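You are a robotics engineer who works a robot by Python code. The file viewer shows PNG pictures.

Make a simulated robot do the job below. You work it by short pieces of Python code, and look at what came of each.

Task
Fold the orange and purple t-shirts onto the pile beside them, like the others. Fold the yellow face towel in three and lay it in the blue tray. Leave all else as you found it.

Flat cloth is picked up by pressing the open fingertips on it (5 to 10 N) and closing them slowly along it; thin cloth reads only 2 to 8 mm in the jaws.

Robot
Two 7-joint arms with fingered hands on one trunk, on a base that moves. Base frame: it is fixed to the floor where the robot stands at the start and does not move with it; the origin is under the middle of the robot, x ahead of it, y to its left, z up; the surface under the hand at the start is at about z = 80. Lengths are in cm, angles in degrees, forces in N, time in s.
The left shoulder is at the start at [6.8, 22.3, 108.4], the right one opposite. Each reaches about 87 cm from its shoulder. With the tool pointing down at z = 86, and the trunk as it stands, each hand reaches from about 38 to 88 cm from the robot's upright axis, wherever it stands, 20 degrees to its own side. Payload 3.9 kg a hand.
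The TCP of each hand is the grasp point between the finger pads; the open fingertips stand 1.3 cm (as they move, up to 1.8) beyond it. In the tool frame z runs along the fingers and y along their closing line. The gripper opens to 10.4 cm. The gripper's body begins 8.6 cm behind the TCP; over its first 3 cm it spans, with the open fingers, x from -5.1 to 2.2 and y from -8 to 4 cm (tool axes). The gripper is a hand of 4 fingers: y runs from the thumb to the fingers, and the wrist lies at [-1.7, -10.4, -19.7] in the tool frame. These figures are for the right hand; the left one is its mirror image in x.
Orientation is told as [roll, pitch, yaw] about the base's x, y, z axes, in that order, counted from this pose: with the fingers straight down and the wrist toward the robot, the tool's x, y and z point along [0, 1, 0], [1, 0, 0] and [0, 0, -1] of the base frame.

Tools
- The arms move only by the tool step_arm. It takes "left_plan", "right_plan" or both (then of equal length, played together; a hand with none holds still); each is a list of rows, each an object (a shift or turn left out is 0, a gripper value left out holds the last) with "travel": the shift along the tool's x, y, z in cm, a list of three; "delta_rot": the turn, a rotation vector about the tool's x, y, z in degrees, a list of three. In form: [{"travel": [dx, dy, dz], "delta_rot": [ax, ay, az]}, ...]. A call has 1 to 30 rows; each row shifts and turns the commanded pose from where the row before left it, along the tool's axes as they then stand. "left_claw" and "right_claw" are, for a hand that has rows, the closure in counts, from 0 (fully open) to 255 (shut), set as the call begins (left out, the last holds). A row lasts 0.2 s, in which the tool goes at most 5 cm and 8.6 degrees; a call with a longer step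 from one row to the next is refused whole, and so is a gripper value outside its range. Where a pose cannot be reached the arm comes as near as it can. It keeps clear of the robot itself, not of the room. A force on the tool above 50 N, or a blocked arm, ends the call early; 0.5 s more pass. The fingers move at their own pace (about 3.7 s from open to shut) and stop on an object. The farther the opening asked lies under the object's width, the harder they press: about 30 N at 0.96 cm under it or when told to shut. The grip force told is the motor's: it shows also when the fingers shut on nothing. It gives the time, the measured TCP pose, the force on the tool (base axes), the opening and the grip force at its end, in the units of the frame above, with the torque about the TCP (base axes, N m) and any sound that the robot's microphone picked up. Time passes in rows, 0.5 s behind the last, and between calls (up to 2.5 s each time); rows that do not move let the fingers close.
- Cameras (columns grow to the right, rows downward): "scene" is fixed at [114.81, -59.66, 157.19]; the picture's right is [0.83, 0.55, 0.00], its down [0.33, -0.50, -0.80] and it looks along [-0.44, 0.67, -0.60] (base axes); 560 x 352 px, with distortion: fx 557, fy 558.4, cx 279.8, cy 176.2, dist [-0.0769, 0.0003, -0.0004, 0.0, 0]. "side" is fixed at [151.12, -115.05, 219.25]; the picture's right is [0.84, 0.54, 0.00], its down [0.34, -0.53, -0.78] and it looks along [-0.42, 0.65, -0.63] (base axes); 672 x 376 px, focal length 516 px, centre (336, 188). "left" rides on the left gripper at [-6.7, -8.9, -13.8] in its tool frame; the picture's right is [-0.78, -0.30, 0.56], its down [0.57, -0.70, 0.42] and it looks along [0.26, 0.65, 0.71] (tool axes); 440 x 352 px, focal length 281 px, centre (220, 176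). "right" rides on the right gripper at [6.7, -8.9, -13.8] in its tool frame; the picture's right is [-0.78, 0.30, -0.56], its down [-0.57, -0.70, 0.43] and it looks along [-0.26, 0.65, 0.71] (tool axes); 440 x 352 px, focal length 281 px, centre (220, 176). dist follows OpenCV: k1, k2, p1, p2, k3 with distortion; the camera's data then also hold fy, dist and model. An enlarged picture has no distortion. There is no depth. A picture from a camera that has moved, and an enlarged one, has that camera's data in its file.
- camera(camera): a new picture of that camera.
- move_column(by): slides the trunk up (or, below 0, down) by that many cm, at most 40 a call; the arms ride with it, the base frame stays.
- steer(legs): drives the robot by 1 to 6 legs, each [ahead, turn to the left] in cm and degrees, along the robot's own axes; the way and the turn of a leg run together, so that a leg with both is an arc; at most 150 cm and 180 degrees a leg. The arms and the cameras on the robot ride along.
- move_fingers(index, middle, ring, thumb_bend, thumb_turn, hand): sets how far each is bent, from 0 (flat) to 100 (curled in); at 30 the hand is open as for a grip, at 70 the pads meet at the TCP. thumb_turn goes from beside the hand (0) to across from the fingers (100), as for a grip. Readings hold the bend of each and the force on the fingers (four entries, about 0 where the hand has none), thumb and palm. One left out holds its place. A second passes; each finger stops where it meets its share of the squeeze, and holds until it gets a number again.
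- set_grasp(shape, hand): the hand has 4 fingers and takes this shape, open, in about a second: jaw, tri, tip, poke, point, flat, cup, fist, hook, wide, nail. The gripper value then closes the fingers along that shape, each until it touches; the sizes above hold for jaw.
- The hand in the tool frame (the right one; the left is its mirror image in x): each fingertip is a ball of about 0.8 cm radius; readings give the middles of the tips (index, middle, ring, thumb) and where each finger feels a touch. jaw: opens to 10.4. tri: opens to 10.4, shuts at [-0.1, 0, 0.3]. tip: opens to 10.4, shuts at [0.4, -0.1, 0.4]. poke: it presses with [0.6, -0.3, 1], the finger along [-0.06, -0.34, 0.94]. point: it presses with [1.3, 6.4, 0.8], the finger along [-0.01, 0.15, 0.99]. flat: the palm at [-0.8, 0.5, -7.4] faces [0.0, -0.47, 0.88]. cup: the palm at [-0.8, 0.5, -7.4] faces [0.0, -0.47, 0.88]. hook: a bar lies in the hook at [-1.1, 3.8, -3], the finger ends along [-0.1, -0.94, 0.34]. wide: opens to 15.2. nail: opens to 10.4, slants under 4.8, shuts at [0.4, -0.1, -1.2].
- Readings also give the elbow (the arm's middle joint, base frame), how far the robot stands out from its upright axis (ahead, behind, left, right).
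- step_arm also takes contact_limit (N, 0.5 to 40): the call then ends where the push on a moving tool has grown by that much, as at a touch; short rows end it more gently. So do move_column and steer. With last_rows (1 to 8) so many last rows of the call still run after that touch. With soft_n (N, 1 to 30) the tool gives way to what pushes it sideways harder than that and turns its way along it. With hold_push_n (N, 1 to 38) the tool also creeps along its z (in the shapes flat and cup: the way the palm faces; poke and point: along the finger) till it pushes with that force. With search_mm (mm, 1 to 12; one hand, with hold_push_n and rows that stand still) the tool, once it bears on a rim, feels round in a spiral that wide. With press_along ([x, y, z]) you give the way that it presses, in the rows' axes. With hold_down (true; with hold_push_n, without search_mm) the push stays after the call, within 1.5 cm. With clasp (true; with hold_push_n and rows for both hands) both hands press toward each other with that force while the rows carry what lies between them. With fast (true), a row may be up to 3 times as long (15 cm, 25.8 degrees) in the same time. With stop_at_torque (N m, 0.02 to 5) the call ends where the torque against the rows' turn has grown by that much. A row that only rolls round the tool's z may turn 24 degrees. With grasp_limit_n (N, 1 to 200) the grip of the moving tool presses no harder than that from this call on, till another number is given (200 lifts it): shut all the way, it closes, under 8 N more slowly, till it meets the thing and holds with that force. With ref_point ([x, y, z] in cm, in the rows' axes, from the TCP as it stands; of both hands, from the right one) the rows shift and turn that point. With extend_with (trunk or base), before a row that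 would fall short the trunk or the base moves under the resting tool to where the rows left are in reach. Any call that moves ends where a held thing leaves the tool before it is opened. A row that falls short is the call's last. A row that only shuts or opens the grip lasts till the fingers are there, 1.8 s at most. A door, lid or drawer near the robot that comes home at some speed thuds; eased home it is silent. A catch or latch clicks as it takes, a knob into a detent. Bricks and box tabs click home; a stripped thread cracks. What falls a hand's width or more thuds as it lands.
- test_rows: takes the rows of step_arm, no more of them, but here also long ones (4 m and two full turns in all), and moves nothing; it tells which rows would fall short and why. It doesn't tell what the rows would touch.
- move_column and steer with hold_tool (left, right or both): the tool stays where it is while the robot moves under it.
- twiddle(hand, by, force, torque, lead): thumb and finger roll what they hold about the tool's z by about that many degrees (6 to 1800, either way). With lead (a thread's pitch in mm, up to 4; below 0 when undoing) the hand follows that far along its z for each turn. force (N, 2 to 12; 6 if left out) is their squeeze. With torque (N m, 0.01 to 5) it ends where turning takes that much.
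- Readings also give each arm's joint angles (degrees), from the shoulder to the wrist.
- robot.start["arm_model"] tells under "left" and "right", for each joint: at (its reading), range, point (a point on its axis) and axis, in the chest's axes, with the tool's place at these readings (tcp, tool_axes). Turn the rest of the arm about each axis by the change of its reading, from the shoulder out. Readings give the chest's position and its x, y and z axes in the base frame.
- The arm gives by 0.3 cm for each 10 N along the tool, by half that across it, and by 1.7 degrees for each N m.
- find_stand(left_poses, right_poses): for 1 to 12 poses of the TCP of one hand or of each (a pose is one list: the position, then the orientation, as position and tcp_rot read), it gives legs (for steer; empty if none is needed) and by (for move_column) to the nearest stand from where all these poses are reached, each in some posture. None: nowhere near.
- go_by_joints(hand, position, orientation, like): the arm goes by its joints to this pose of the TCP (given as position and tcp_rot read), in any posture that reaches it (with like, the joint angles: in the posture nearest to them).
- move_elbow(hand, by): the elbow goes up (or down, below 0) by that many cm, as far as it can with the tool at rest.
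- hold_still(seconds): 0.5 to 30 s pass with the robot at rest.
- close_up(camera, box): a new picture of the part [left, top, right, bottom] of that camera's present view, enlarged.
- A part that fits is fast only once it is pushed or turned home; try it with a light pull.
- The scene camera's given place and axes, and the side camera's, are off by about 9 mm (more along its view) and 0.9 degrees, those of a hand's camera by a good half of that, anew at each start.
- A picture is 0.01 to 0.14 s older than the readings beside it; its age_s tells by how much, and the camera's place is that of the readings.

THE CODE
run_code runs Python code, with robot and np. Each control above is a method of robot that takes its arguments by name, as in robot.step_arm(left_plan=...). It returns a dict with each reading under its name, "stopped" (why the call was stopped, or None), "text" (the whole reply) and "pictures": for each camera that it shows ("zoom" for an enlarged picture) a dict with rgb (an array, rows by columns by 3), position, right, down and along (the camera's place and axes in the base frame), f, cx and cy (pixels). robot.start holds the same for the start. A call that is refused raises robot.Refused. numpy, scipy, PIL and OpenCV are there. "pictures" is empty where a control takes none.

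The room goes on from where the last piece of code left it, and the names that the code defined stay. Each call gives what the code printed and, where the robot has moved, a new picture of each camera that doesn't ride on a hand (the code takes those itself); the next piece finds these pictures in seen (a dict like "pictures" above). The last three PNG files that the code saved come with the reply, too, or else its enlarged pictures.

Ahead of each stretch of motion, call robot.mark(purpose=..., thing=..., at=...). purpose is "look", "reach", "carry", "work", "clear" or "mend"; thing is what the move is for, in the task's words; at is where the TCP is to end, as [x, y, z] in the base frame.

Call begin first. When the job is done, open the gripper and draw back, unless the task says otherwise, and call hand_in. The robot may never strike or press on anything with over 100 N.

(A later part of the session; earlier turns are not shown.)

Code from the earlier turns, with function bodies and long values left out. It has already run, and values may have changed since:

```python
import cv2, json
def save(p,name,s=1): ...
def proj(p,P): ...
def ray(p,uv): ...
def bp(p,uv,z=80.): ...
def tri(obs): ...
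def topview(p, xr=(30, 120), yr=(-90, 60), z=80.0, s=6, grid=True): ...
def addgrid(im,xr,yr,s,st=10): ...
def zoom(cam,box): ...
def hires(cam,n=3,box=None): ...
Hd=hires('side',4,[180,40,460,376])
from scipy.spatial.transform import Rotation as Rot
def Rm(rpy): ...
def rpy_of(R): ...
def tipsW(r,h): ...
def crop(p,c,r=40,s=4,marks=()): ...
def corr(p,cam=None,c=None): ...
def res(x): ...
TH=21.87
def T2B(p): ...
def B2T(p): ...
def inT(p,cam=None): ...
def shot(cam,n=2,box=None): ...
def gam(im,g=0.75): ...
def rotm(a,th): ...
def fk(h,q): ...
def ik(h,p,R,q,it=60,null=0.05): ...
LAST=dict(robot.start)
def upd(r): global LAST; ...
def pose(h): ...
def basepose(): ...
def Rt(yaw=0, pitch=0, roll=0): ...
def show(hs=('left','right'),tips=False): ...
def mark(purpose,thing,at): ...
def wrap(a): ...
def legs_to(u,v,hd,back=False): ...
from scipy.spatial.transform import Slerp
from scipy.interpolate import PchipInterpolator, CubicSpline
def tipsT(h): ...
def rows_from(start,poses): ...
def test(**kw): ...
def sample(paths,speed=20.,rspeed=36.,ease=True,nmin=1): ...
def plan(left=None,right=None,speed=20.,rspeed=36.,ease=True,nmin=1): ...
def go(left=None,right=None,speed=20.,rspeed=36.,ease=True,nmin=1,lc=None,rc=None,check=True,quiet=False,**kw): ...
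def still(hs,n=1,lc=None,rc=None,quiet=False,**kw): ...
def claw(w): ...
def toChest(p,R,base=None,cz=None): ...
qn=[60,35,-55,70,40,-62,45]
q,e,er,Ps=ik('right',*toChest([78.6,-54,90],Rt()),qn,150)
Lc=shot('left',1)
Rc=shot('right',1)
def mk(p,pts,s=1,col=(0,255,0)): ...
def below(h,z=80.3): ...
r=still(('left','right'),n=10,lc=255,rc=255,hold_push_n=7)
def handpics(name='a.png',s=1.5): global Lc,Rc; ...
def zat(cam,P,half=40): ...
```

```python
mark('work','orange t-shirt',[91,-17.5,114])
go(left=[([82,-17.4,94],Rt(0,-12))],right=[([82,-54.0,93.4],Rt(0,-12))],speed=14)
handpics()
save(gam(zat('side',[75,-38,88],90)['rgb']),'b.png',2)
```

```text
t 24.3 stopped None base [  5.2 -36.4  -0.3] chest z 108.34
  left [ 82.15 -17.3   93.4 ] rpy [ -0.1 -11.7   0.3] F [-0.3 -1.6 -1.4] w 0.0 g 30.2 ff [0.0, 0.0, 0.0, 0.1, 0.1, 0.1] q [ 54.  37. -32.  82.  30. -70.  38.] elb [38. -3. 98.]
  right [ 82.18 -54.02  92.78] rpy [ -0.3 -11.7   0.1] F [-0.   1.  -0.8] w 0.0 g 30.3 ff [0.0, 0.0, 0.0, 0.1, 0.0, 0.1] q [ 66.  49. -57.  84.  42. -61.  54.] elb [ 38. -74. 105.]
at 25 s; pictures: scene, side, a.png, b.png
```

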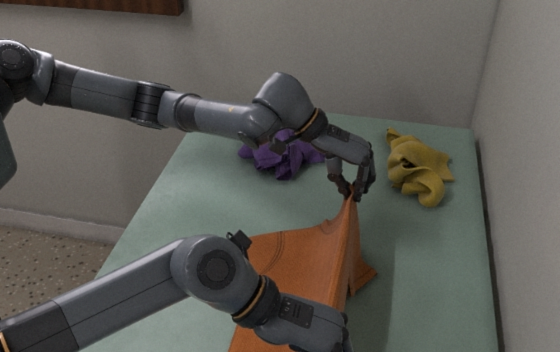

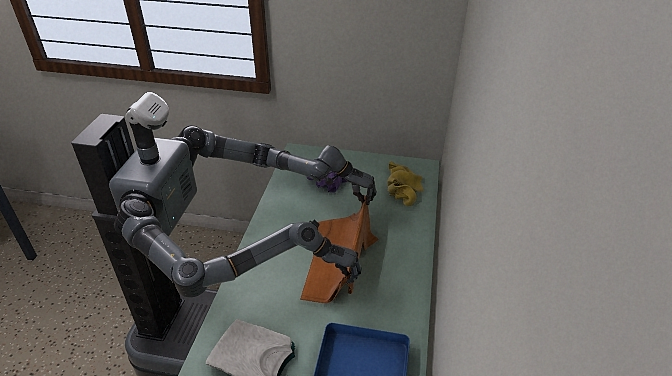

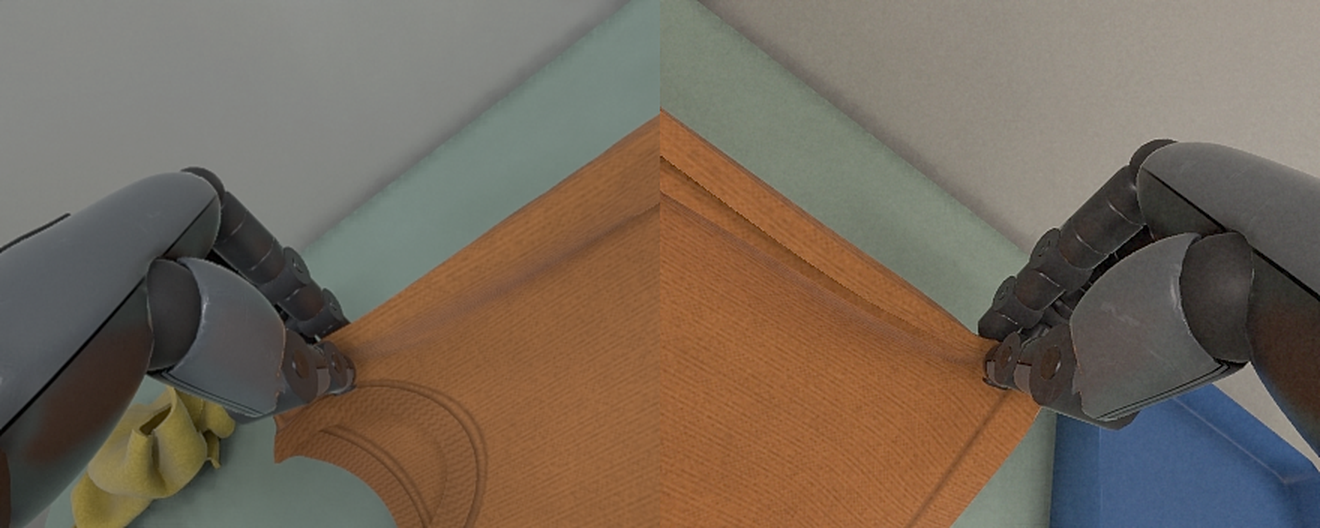

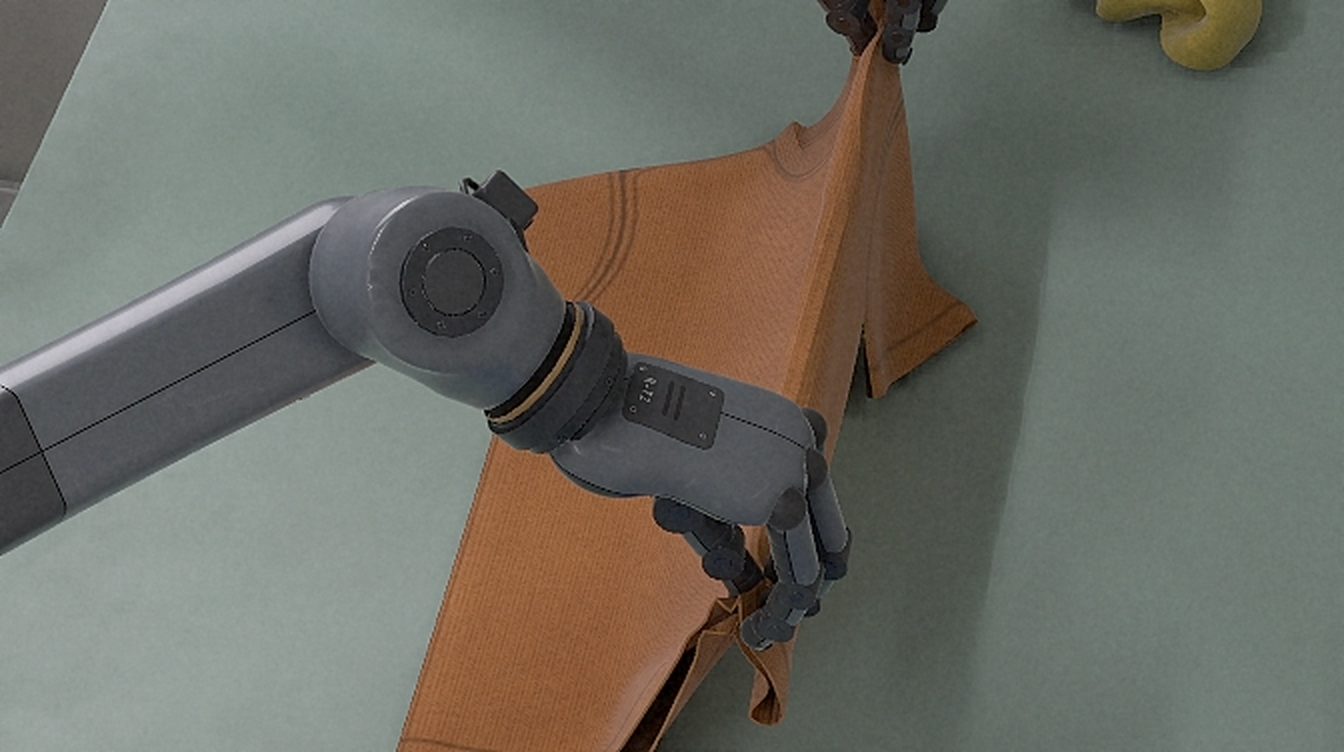

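```python
go(left=[([91,-17.4,115],Rt(0,-42))],right=[([91,-54.0,114.5],Rt(0,-42))],speed=16)
Hs=shot('scene',2); save(gam(Hs['rgb']),'a.png')
save(gam(zat('side',[88,-36,98],110)['rgb']),'b.png',2)
```

```text
t 27.0 stopped None base [  5.2 -36.4  -0.3] chest z 108.42
  left [ 91.02 -17.45 115.02] rpy [  0.2 -41.6  -0.1] F [-0.4 -1.1 -3.4] w 0.0 g 29.8 ff [0.0, 0.1, 0.0, 0.0, 0.0, 0.0] q [ 70.  35. -31.  66.  17. -49.  40.] elb [ 42.  -6. 105.]
  right [ 90.91 -54.15 114.46] rpy [  0.1 -41.9   0.1] F [ 0.2 -0.6 -1.1] w 0.0 g 29.8 ff [0.1, 0.1, 0.1, 0.0, 0.0, 0.0] q [ 78.  45. -54.  69.  24. -44.  58.] elb [ 41. -70. 110.]
at 28 s; pictures: scene, side, a.png, b.png
```

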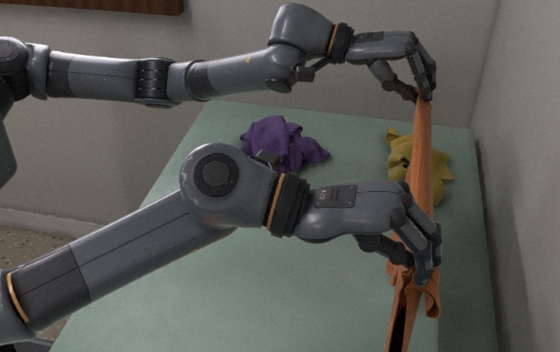

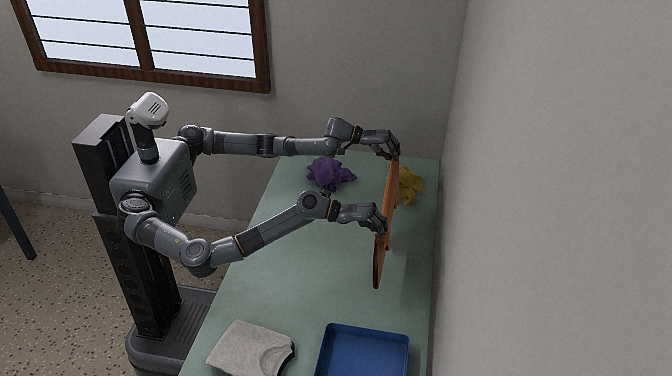

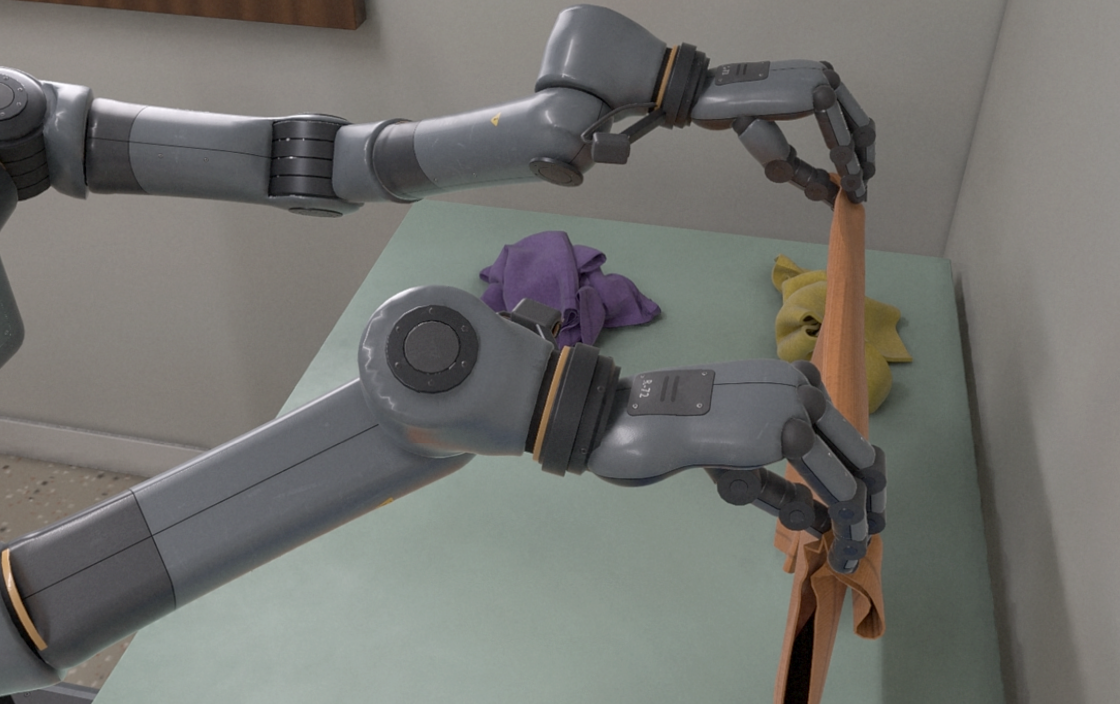

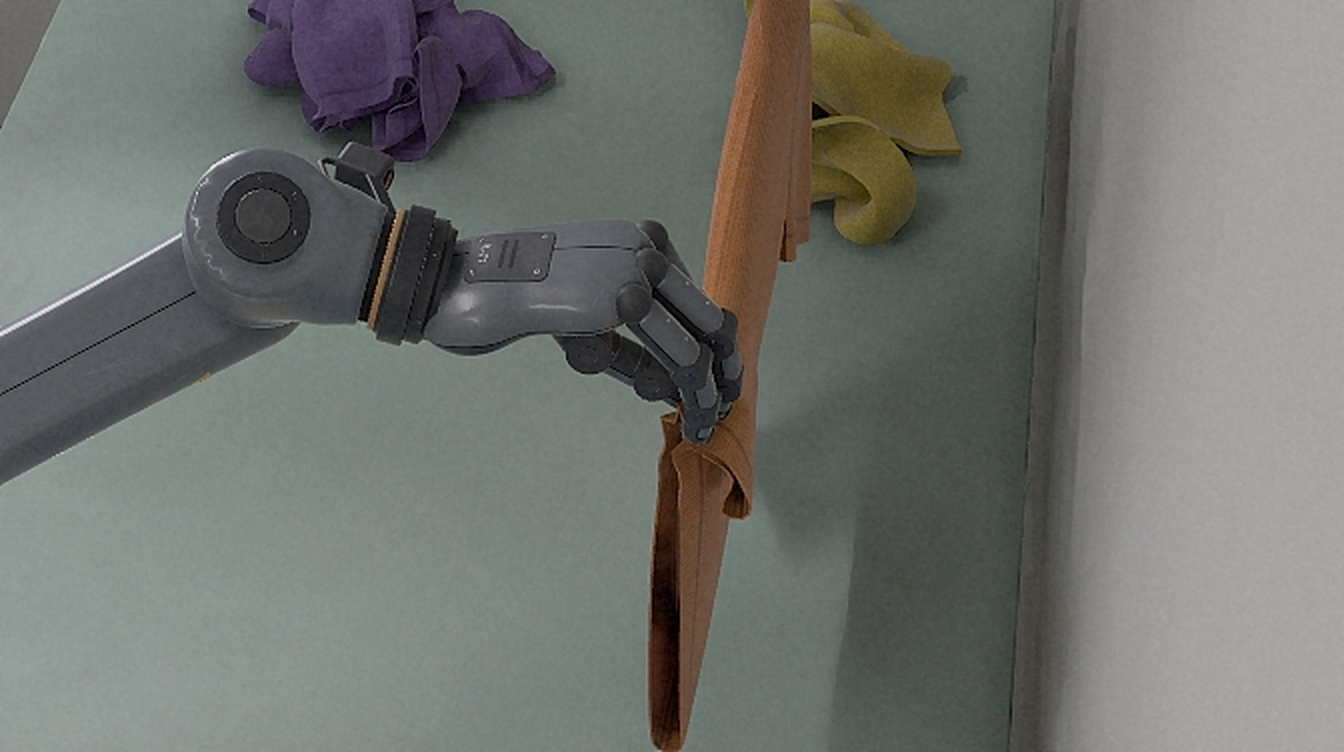

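```python
mark('work','orange t-shirt',[53.5,-17.5,82.6])
go(left=[([85,-17.4,110.5],Rt(0,-40)),([62,-17.4,88.5],Rt(0,-24)),([53.5,-17.4,82.9],Rt(0,-20))],
   right=[([85,-54.1,110],Rt(0,-40)),([62,-54.1,88],Rt(0,-24)),([53.5,-54.1,82.3],Rt(0,-20))],speed=15)
def look(name='a.png',xr=(35,105),yr=(-75,5),z=80.4,s=12):
    global Hd
    Hd=shot('side',4,[225,140,450,340]); save(gam(topview(Hd,xr=xr,yr=yr,s=s,z=z)),name)
look(); handpics('b.png'); save(gam(Hd['rgb']),'c.png')
```

```text
t 32.3 stopped None base [  5.2 -36.4  -0.3] chest z 108.31
  left [ 53.64 -17.43  82.63] rpy [  0.  -20.3   0.1] F [-0.1 -0.6 -1.6] w 0.0 g 30.0 ff [0.0, 0.1, 0.1, 0.0, 0.0, 0.0] q [ -6.  51. -30. 141.  -8. -67.  59.] elb [12.  7. 89.]
  right [ 53.53 -53.84  82.25] rpy [ -0.  -20.3  -0.3] F [ 0.3 -0.1 -0.6] w 0.0 g 30.0 ff [0.0, 0.0, 0.0, 0.1, 0.0, 0.1] q [ 21.  75. -58. 142.  -7. -68.  90.] elb [ 21. -86. 100.]
at 32 s; pictures: scene, side, a.png, b.png, c.png
```

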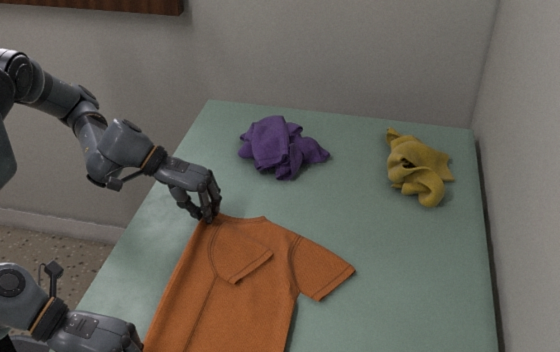

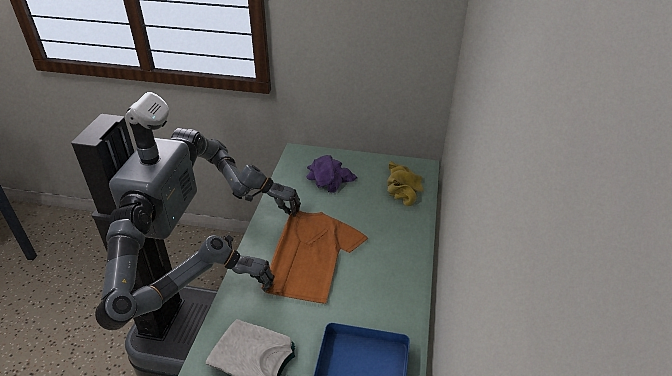

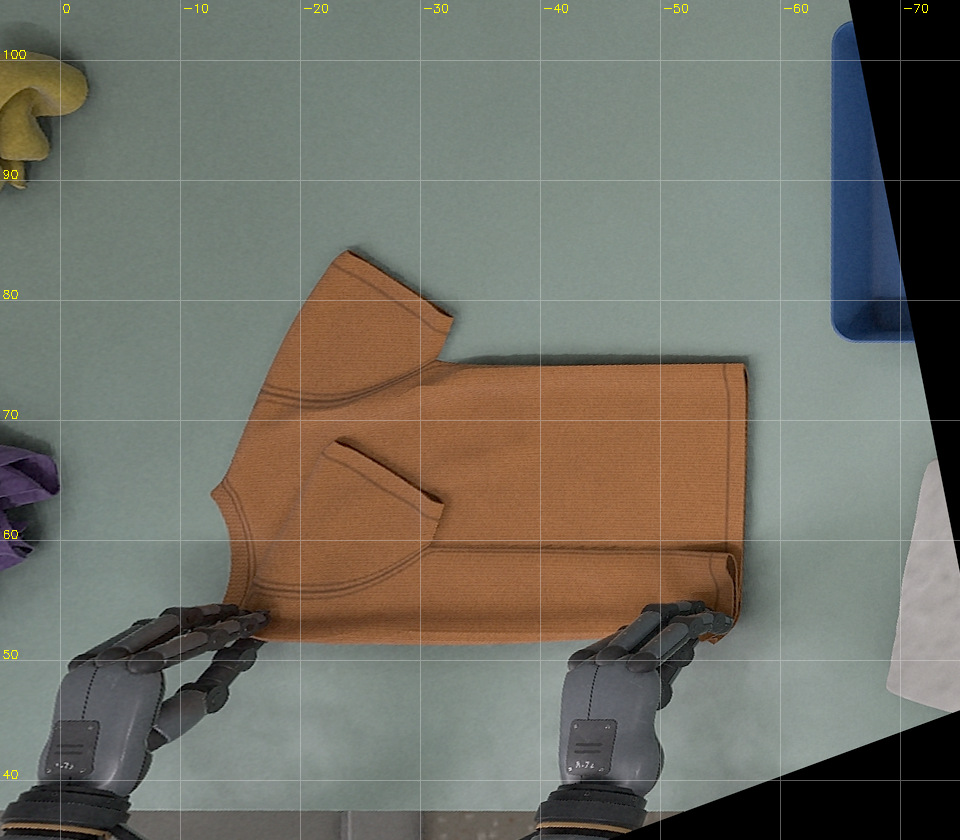

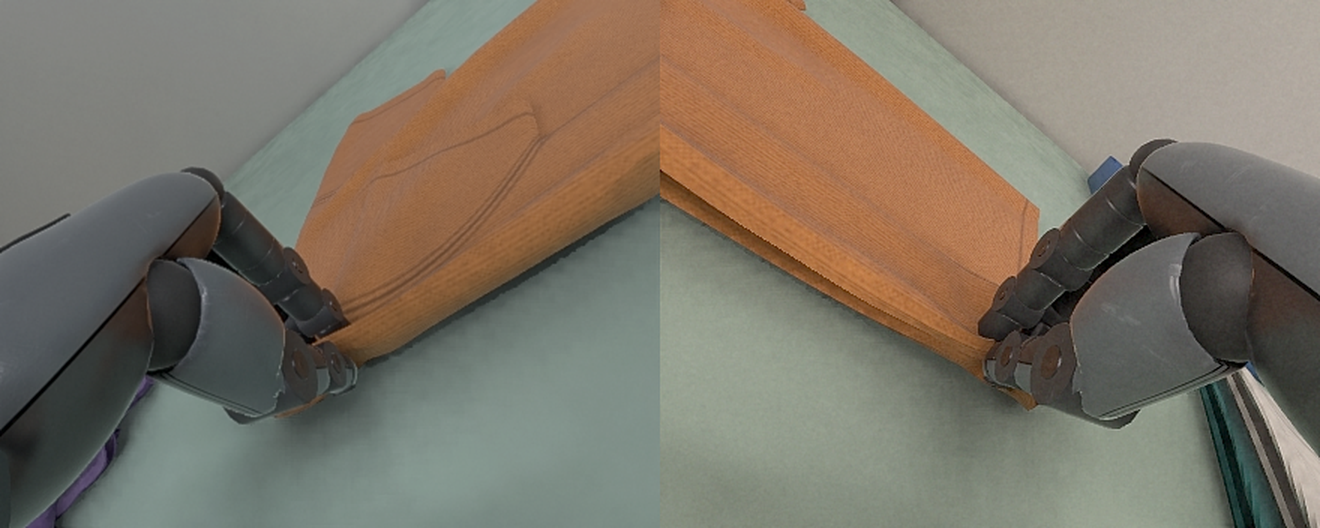

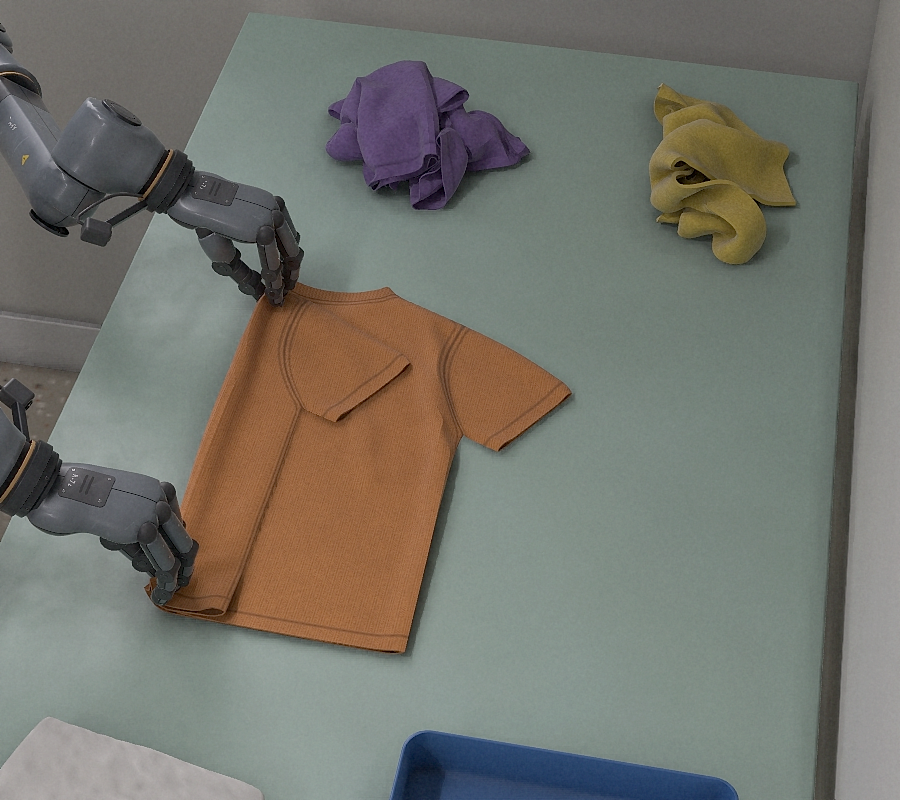

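```python
mark('clear','orange t-shirt',[53,-17.4,89])
pl,Rl=pose('left'); pr,Rr=pose('right')
go(left=[(pl+[-.3,0,.5],Rl)],right=[(pr+[-.3,0,.4],Rr)],nmin=5,ease=False,lc=claw(3.6),rc=claw(3.6),quiet=True)
mark('reach','orange t-shirt',[80.3,-25,82])
go(left=[([52.5,-17.4,88],Rt(0,-16)),([66,-21,91],Rt(-10,-8)),([80.3,-25,85],Rt(-20))],
   right=[([52.5,-53.9,87.5],Rt(0,-16)),([62,-54.3,90],Rt(0,-8)),([72,-54.6,84.5],Rt())])
look()
Lc=shot('left',1); Rc=shot('right',1)
save(np.hstack([mk(Lc,below('left'),1.5),mk(Rc,below('right'),1.5)]),'b.png'); save(gam(Hd['rgb']),'c.png')
```

```text
t 36.9 stopped None base [  5.2 -36.4  -0.3] chest z 108.34
  left [ 80.21 -24.94  85.19] rpy [  0.   -0.2 -20.3] F [-0.  -0.3  0.1] w 3.71 g 0.1 ff [0.0, 0.0, 0.2, 0.0, 0.0, 0.1] q [ 52.  12. -12.  68.  23. -76.   3.] elb [ 38. -13.  93.]
  right [ 72.01 -54.53  84.52] rpy [-0.1 -0.1 -0.1] F [0.1 0.1 0.1] w 3.7 g 0.0 ff [0.0, 0.1, 0.0, 0.0, 0.0, 0.0] q [ 35.  14. -13.  94.   9. -88.  23.] elb [ 32. -63.  87.]
at 37 s; pictures: scene, side, a.png, b.png, c.png
```

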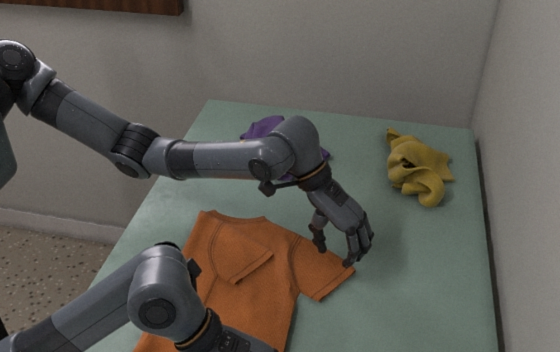

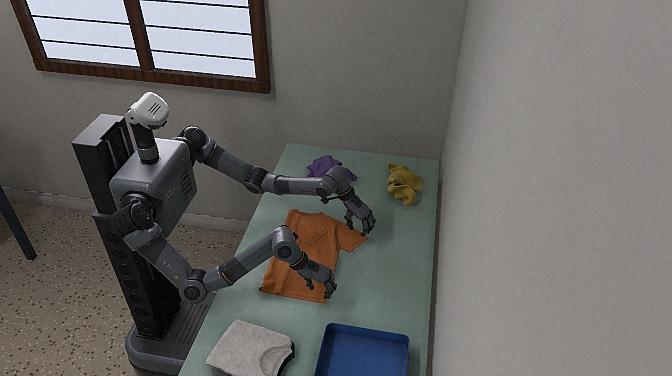

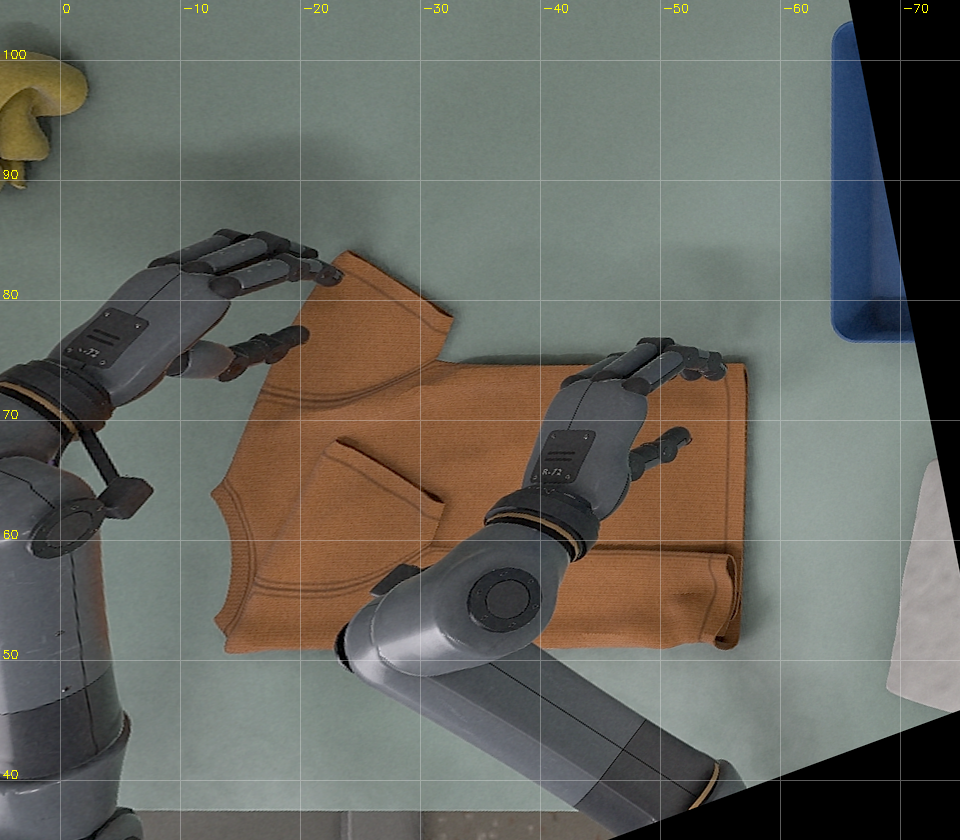

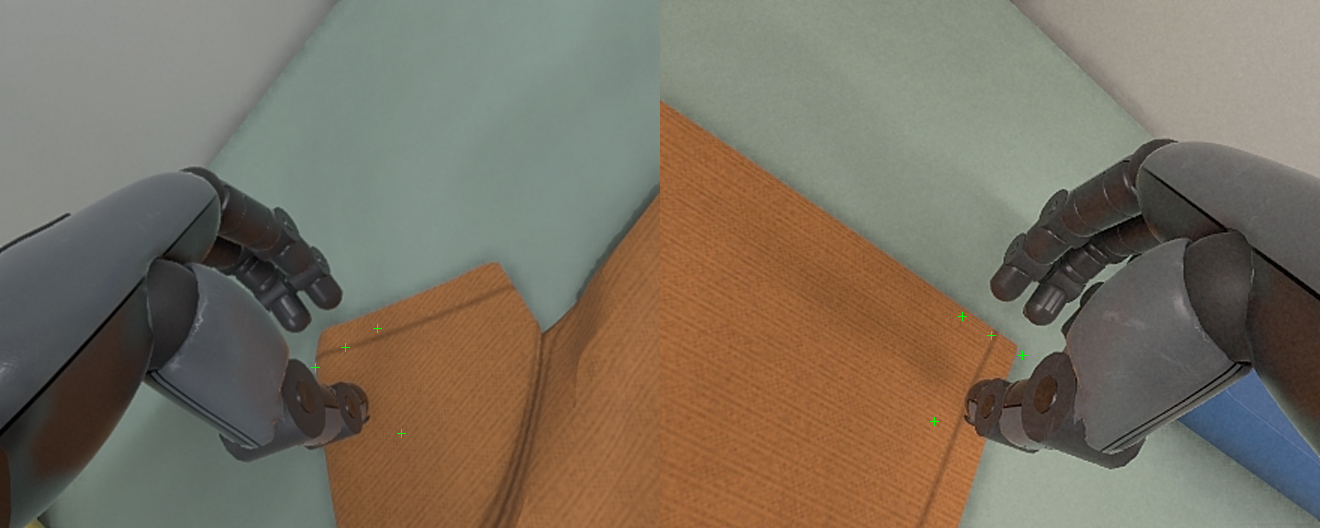

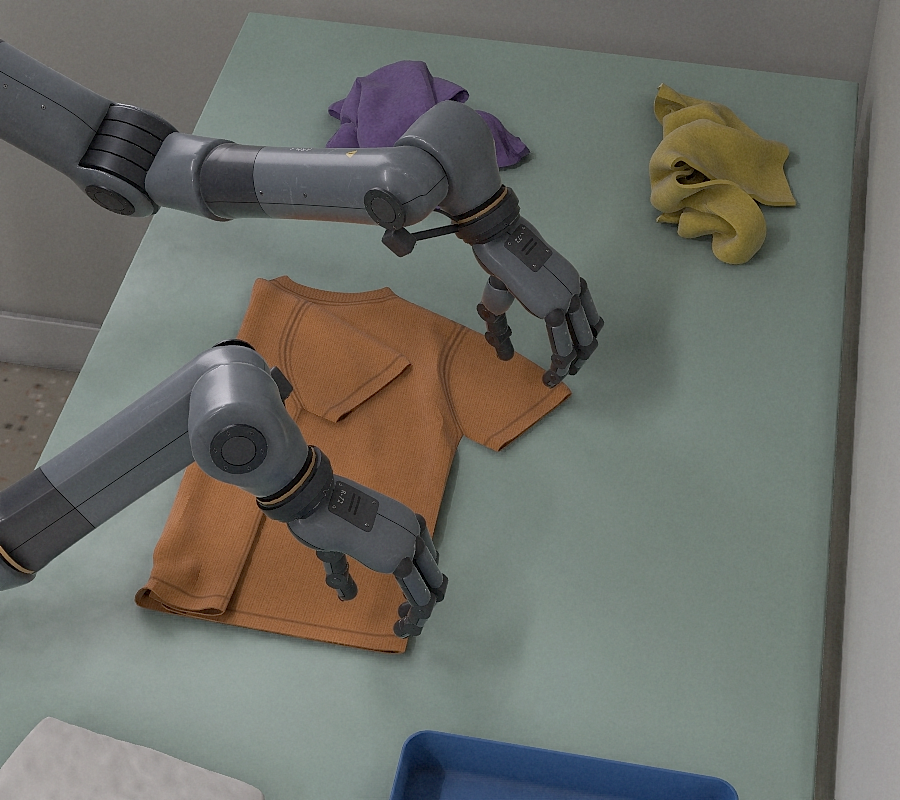

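```python
r=upd(robot.move_column(by=8,hold_tool='both')); show()
ZC={'left':81.8,'right':81.2}
def pinch(hs,w,dy=0.,F=7,n_press=5):
    r=still(hs,n=n_press,hold_push_n=F,quiet=True)
    for h in hs: print(h,'pressed',np.round(pose(h)[0],2),np.round(B2T(LAST[h+'_wrist_force']),1))
    n=int(np.ceil(w/10.4*3.7/0.2))
    a={}
    for h in hs:
        d=dy[h] if isinstance(dy,dict) else dy
        a[h+'_plan']=[dict(travel=[0,d/n,0]) for _ in range(n)]+[dict(travel=[0,0,0])]; a[h+'_claw']=255
    r=upd(robot.step_arm(**a,hold_push_n=F)); show(hs,tips=True); return r
go(left=[([80.4,-25,82.1],Rt(-20))],right=[([71.8,-54.4,81.5],Rt())],speed=8)
pinch(('left','right'),3.7,dy=-1.5)
handpics('b.png'); look(); save(gam(Hd['rgb']),'c.png')
```

```text
t 38.6 stopped None base [  5.2 -36.4  -0.3] chest z 116.4
  left [ 80.23 -25.04  85.08] rpy [  0.   -0.4 -20.2] F [ 0.1  0.1 -0.2] w 3.71 g 0.1 ff [0.0, 0.0, 0.0, 0.0, 0.0, 0.0] q [ 47.  10. -14.  62.  22. -66.   2.] elb [ 37. -14.  99.]
  right [ 72.02 -54.58  84.49] rpy [-0.1 -0.2  0. ] F [ 0.3 -0.1  0. ] w 3.7 g 0.0 ff [0.1, 0.1, 0.0, 0.0, 0.1, 0.0] q [ 28.  13. -16.  89.   7. -77.  24.] elb [ 29. -63.  93.]
t 40.2 stopped None base [  5.2 -36.4  -0.3] chest z 116.46
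  left [ 80.42 -24.94  82.15] rpy [ -0.2   0.  -20.2] F [-0.1  0.   0.1] w 3.71 g 0.0 ff [0.1, 0.0, 0.0, 0.0, 0.1, 0.0] q [ 47.  12. -19.  58.  25. -61.   3.] elb [ 37. -13.  99.]
  right [ 71.85 -54.27  81.57] rpy [-0.1 -0.2  0. ] F [-0.  -0.1  0. ] w 3.7 g 0.1 ff [0.0, 0.0, 0.0, 0.0, 0.0, 0.1] q [ 26.  12. -17.  87.   6. -73.  24.] elb [ 28. -63.  92.]
left pressed [ 80.39 -24.96  81.85] [0.9 0.9 6.3]
right pressed [ 71.78 -54.23  81.18] [ 0.2 -0.7  8.6]
t 43.9 stopped None base [  5.2 -36.4  -0.3] chest z 116.46
  left [ 79.05 -24.46  81.87] rpy [  0.   -0.4 -19.7] F [ 0.2 -0.1  8.5] w 0.0 g 30.0 ff [0.0, 0.0, 0.0, 0.1, 0.0, 0.1] q [ 44.  12. -19.  63.  23. -62.   4.] elb [ 36. -12.  98.]
     tips [[-0.74, 0.46, 0.38], [1.05, 0.43, 0.4], [2.85, 0.04, 0.01], [0.12, -1.01, 0.4]] [69.0, 71.0, 72.0, 70.0, 100.0]
  right [ 70.31 -54.18  81.19] rpy [-0.  -0.2  0.1] F [1.1 1.3 6.4] w 0.0 g 30.3 ff [0.0, 0.0, 0.0, 0.0, 0.0, 0.1] q [ 24.  12. -17.  90.   5. -74.  24.] elb [ 27. -63.  92.]
     tips [[0.73, 0.36, 0.43], [-1.09, 0.33, 0.46], [-2.81, 0.05, 0.02], [-0.18, -1.13, 0.28]] [70.0, 71.0, 72.0, 70.0, 100.0]
at 44 s; pictures: scene, side, b.png, a.png, c.png
```

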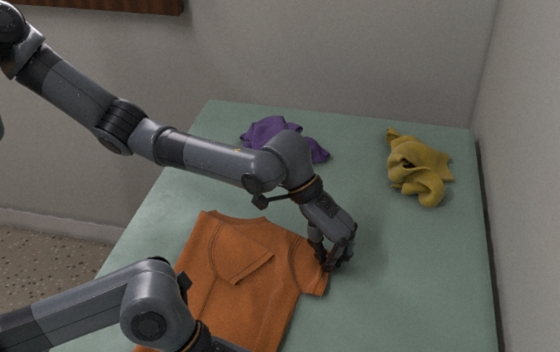

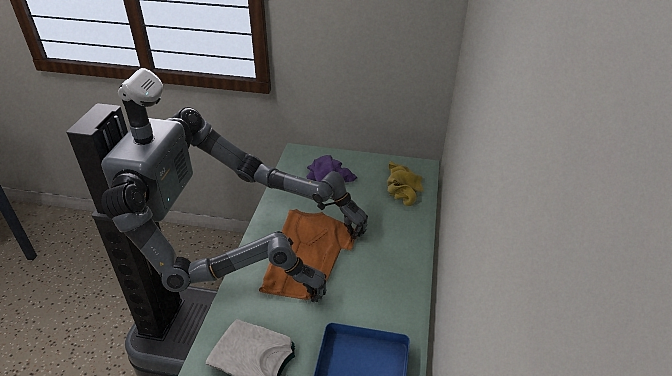

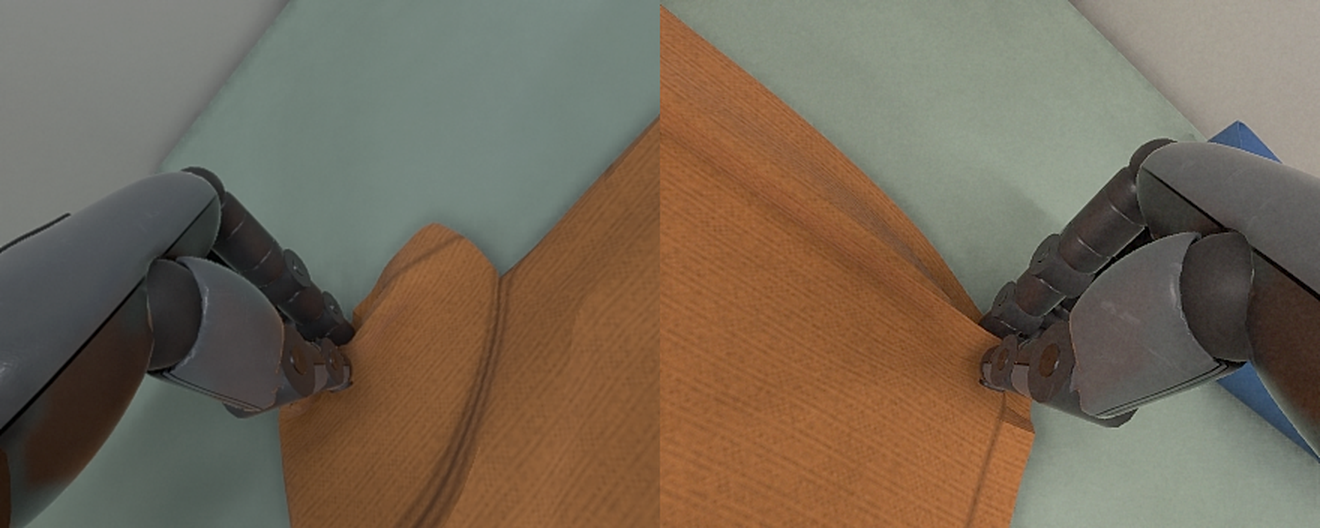

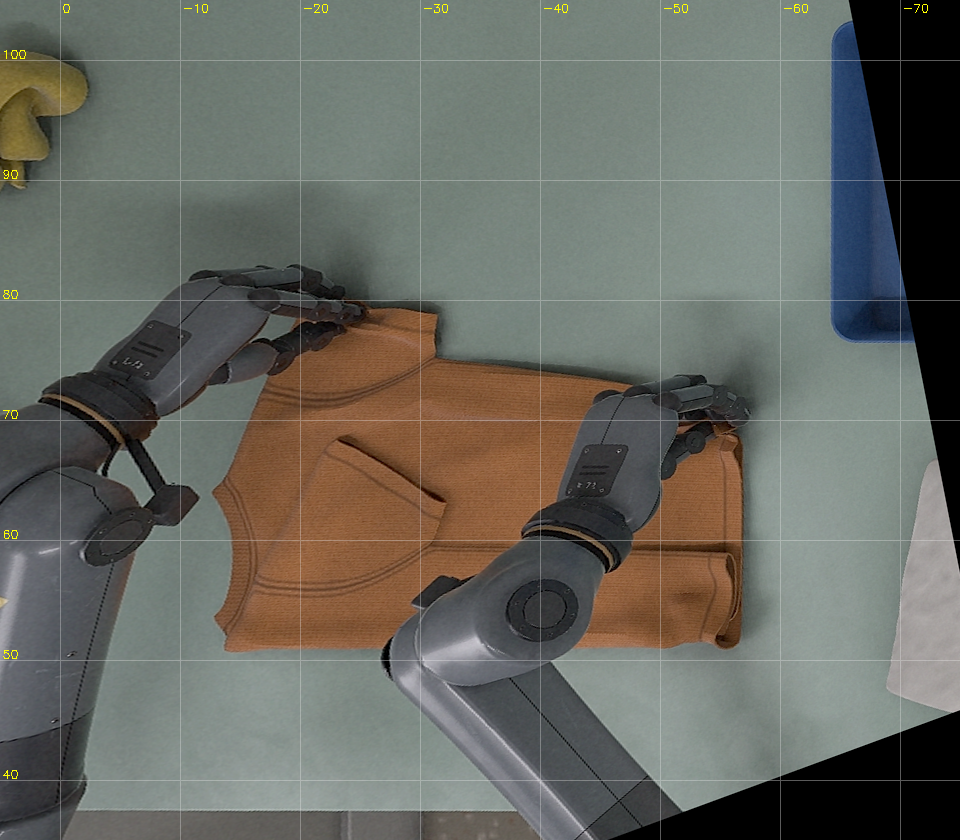

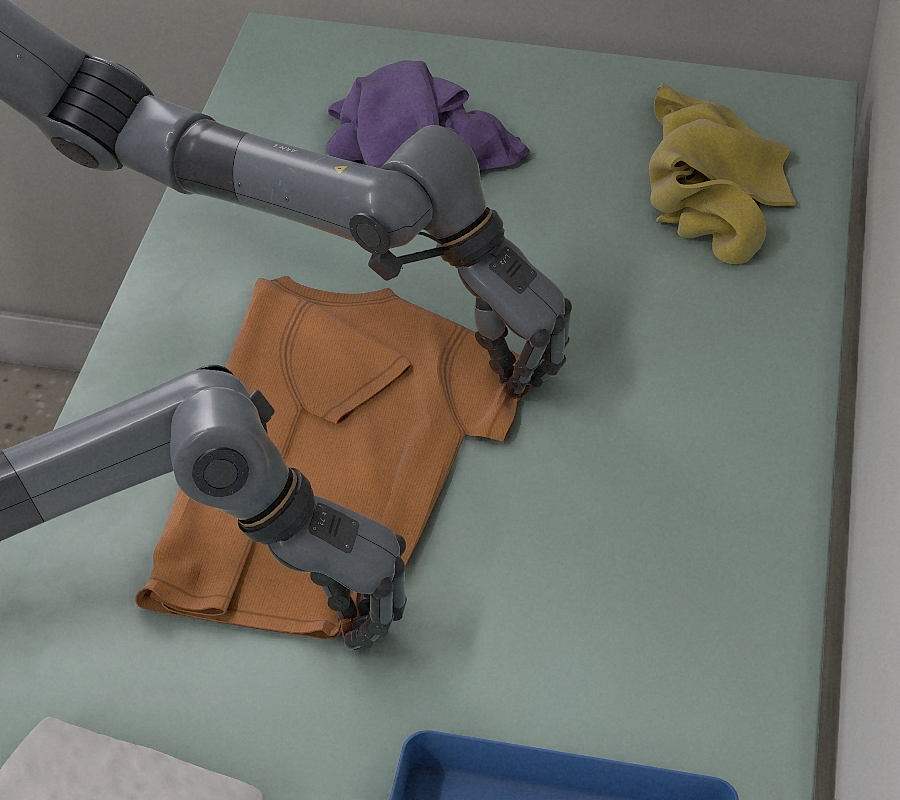

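```python
mark('work','orange t-shirt',[58.5,-24.6,84])
go(left=[([75.5,-24.5,88.3],Rt(-12,-8)),([68,-24.5,91],Rt(-2,-16)),([62,-24.5,88.3],Rt(8,-22)),([58.3,-24.5,84.3],Rt(14,-25))],
   right=[([69.6,-54.4,83.8],Rt(0,-8)),([68,-54.6,84.8],Rt(0,-16)),([66.3,-54.6,84.3],Rt(0,-24)),([65,-54.6,83.0],Rt(0,-30))],speed=12)
handpics('b.png'); look(); save(gam(Hd['rgb']),'c.png')
```

```text
t 47.3 stopped None base [  5.2 -36.4  -0.3] chest z 116.43
  left [ 58.25 -24.43  83.89] rpy [  0.1 -24.2  13.5] F [-0.2 -0.3 -2.1] w 0.0 g 29.8 ff [0.0, 0.1, 0.0, 0.1, 0.0, 0.0] q [ -5.  11. -36. 115. -42. -65.  56.] elb [ 12. -11.  88.]
  right [ 65.01 -54.73  82.46] rpy [  0.1 -29.5  -0.2] F [ 0.4 -0.9 -0.4] w 0.0 g 29.6 ff [0.1, 0.0, 0.0, 0.0, 0.1, 0.0] q [ -3.  14. -22. 108. -23. -41.  38.] elb [ 13. -65.  88.]
at 49 s; pictures: scene, side, b.png, a.png, c.png
```

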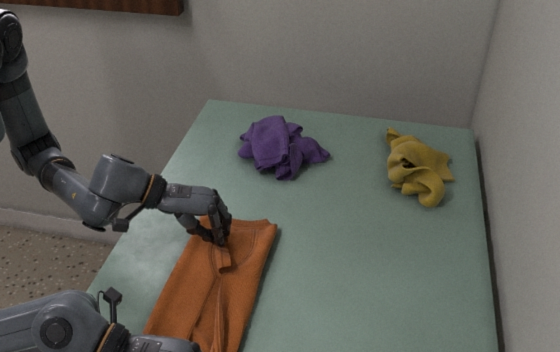

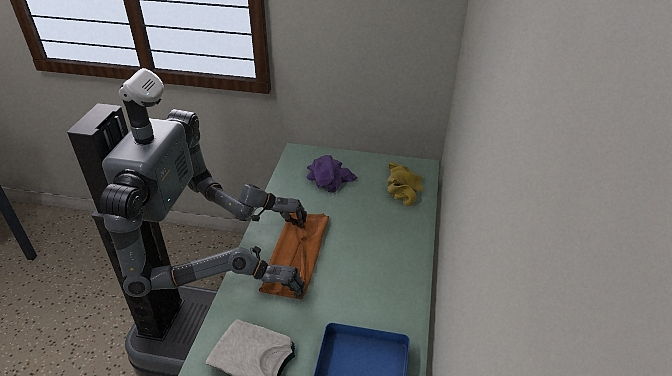

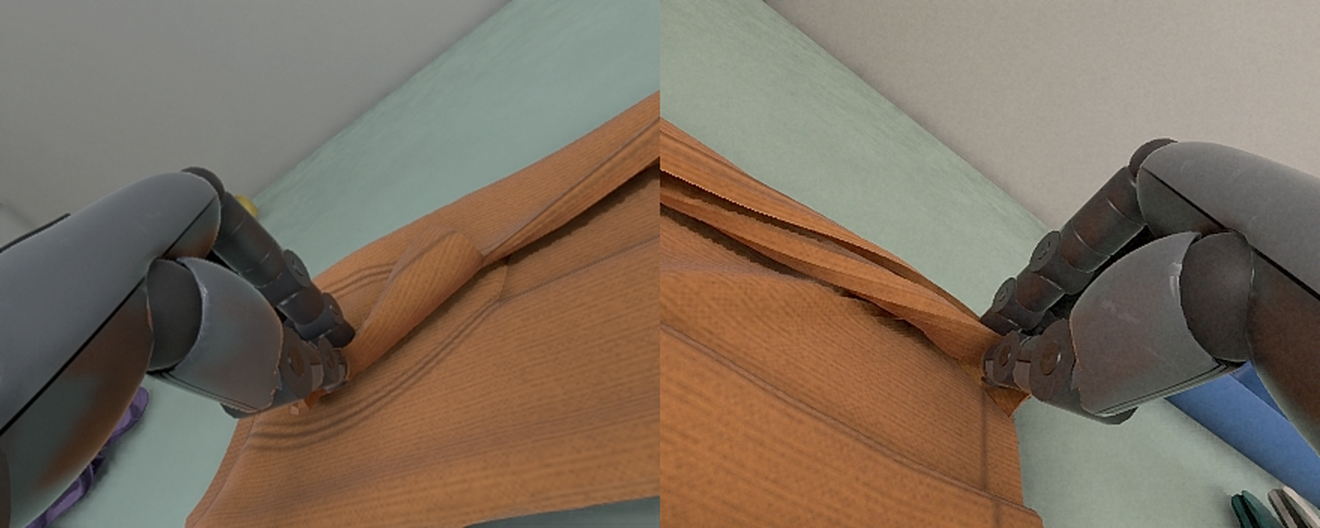

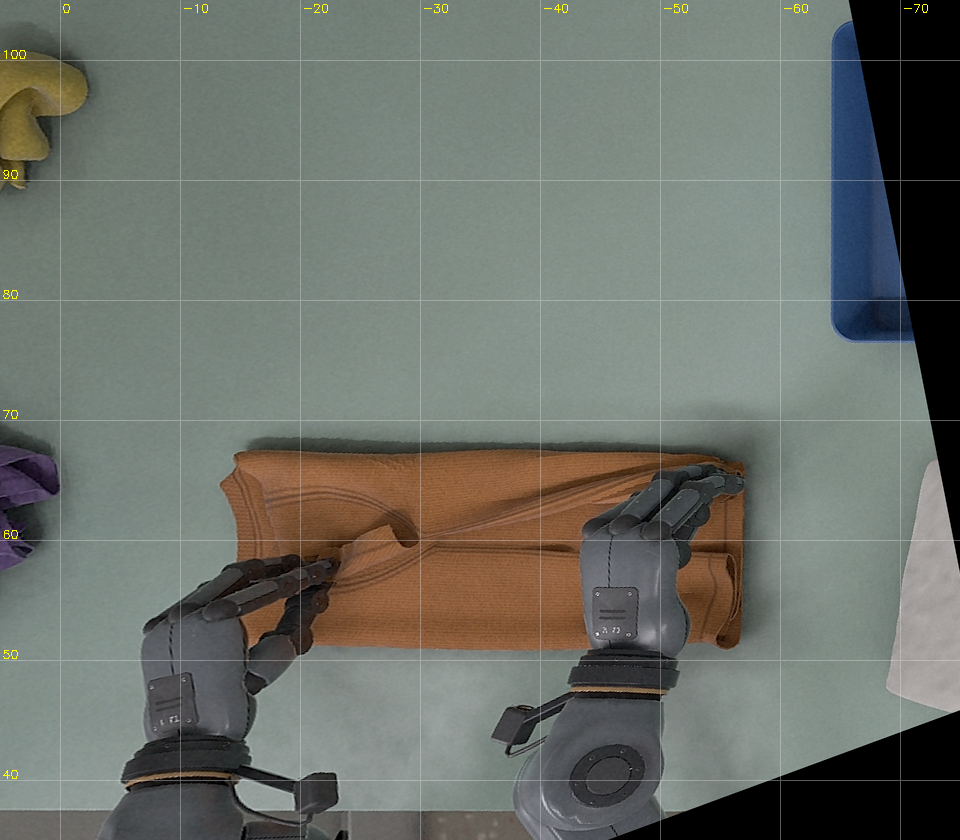

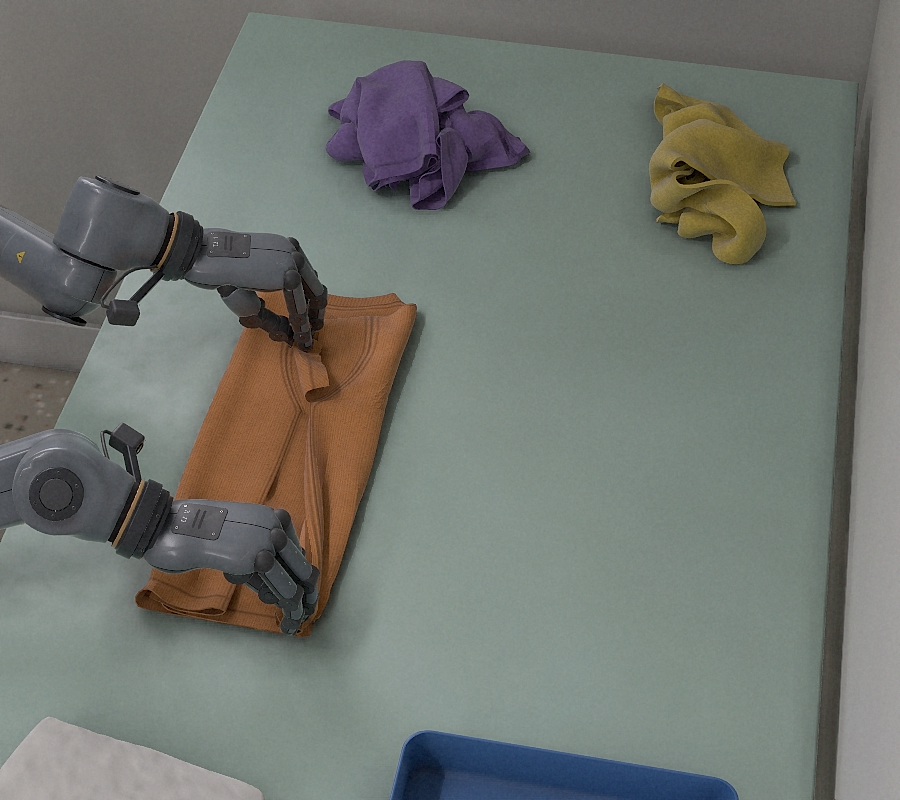

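```python
mark('clear','orange t-shirt',[52,-24,90])
pl,Rl=pose('left'); pr,Rr=pose('right')
go(left=[(pl+[-.5,0,.5],Rt(13,-20))],right=[(pr+[-.5,0,.6],Rt(0,-22))],nmin=5,ease=False,lc=claw(3.6),rc=claw(3.6),quiet=True)
go(left=[([54.5,-25,85.2],Rt(10,-8)),([53,-24,91],Rt(0,0))],right=[([60.5,-54.7,84.0],Rt(0,-8)),([57,-55,90],Rt(0,0))],speed=12)
handpics('b.png'); look(); save(gam(Hd['rgb']),'c.png')
```

```text
t 51.8 stopped None base [  5.2 -36.4  -0.3] chest z 116.39
  left [ 52.94 -24.    91.05] rpy [-0.1  0.1 -0.3] F [0. 0. 0.] w 3.71 g 0.1 ff [0.0, 0.0, 0.0, 0.0, 0.0, 0.0] q [   7.   12.  -28.  132.   -5. -101.   31.] elb [ 19. -10.  88.]
  right [ 57.01 -54.99  89.99] rpy [-0.  -0.2  0.1] F [ 0.1 -0.3 -0.4] w 3.63 g 0.2 ff [0.1, 0.1, 0.0, 0.0, 0.0, 0.1] q [  9.  18. -18. 127.   5. -95.  27.] elb [ 20. -67.  89.]
at 52 s; pictures: scene, side, b.png, a.png, c.png
```

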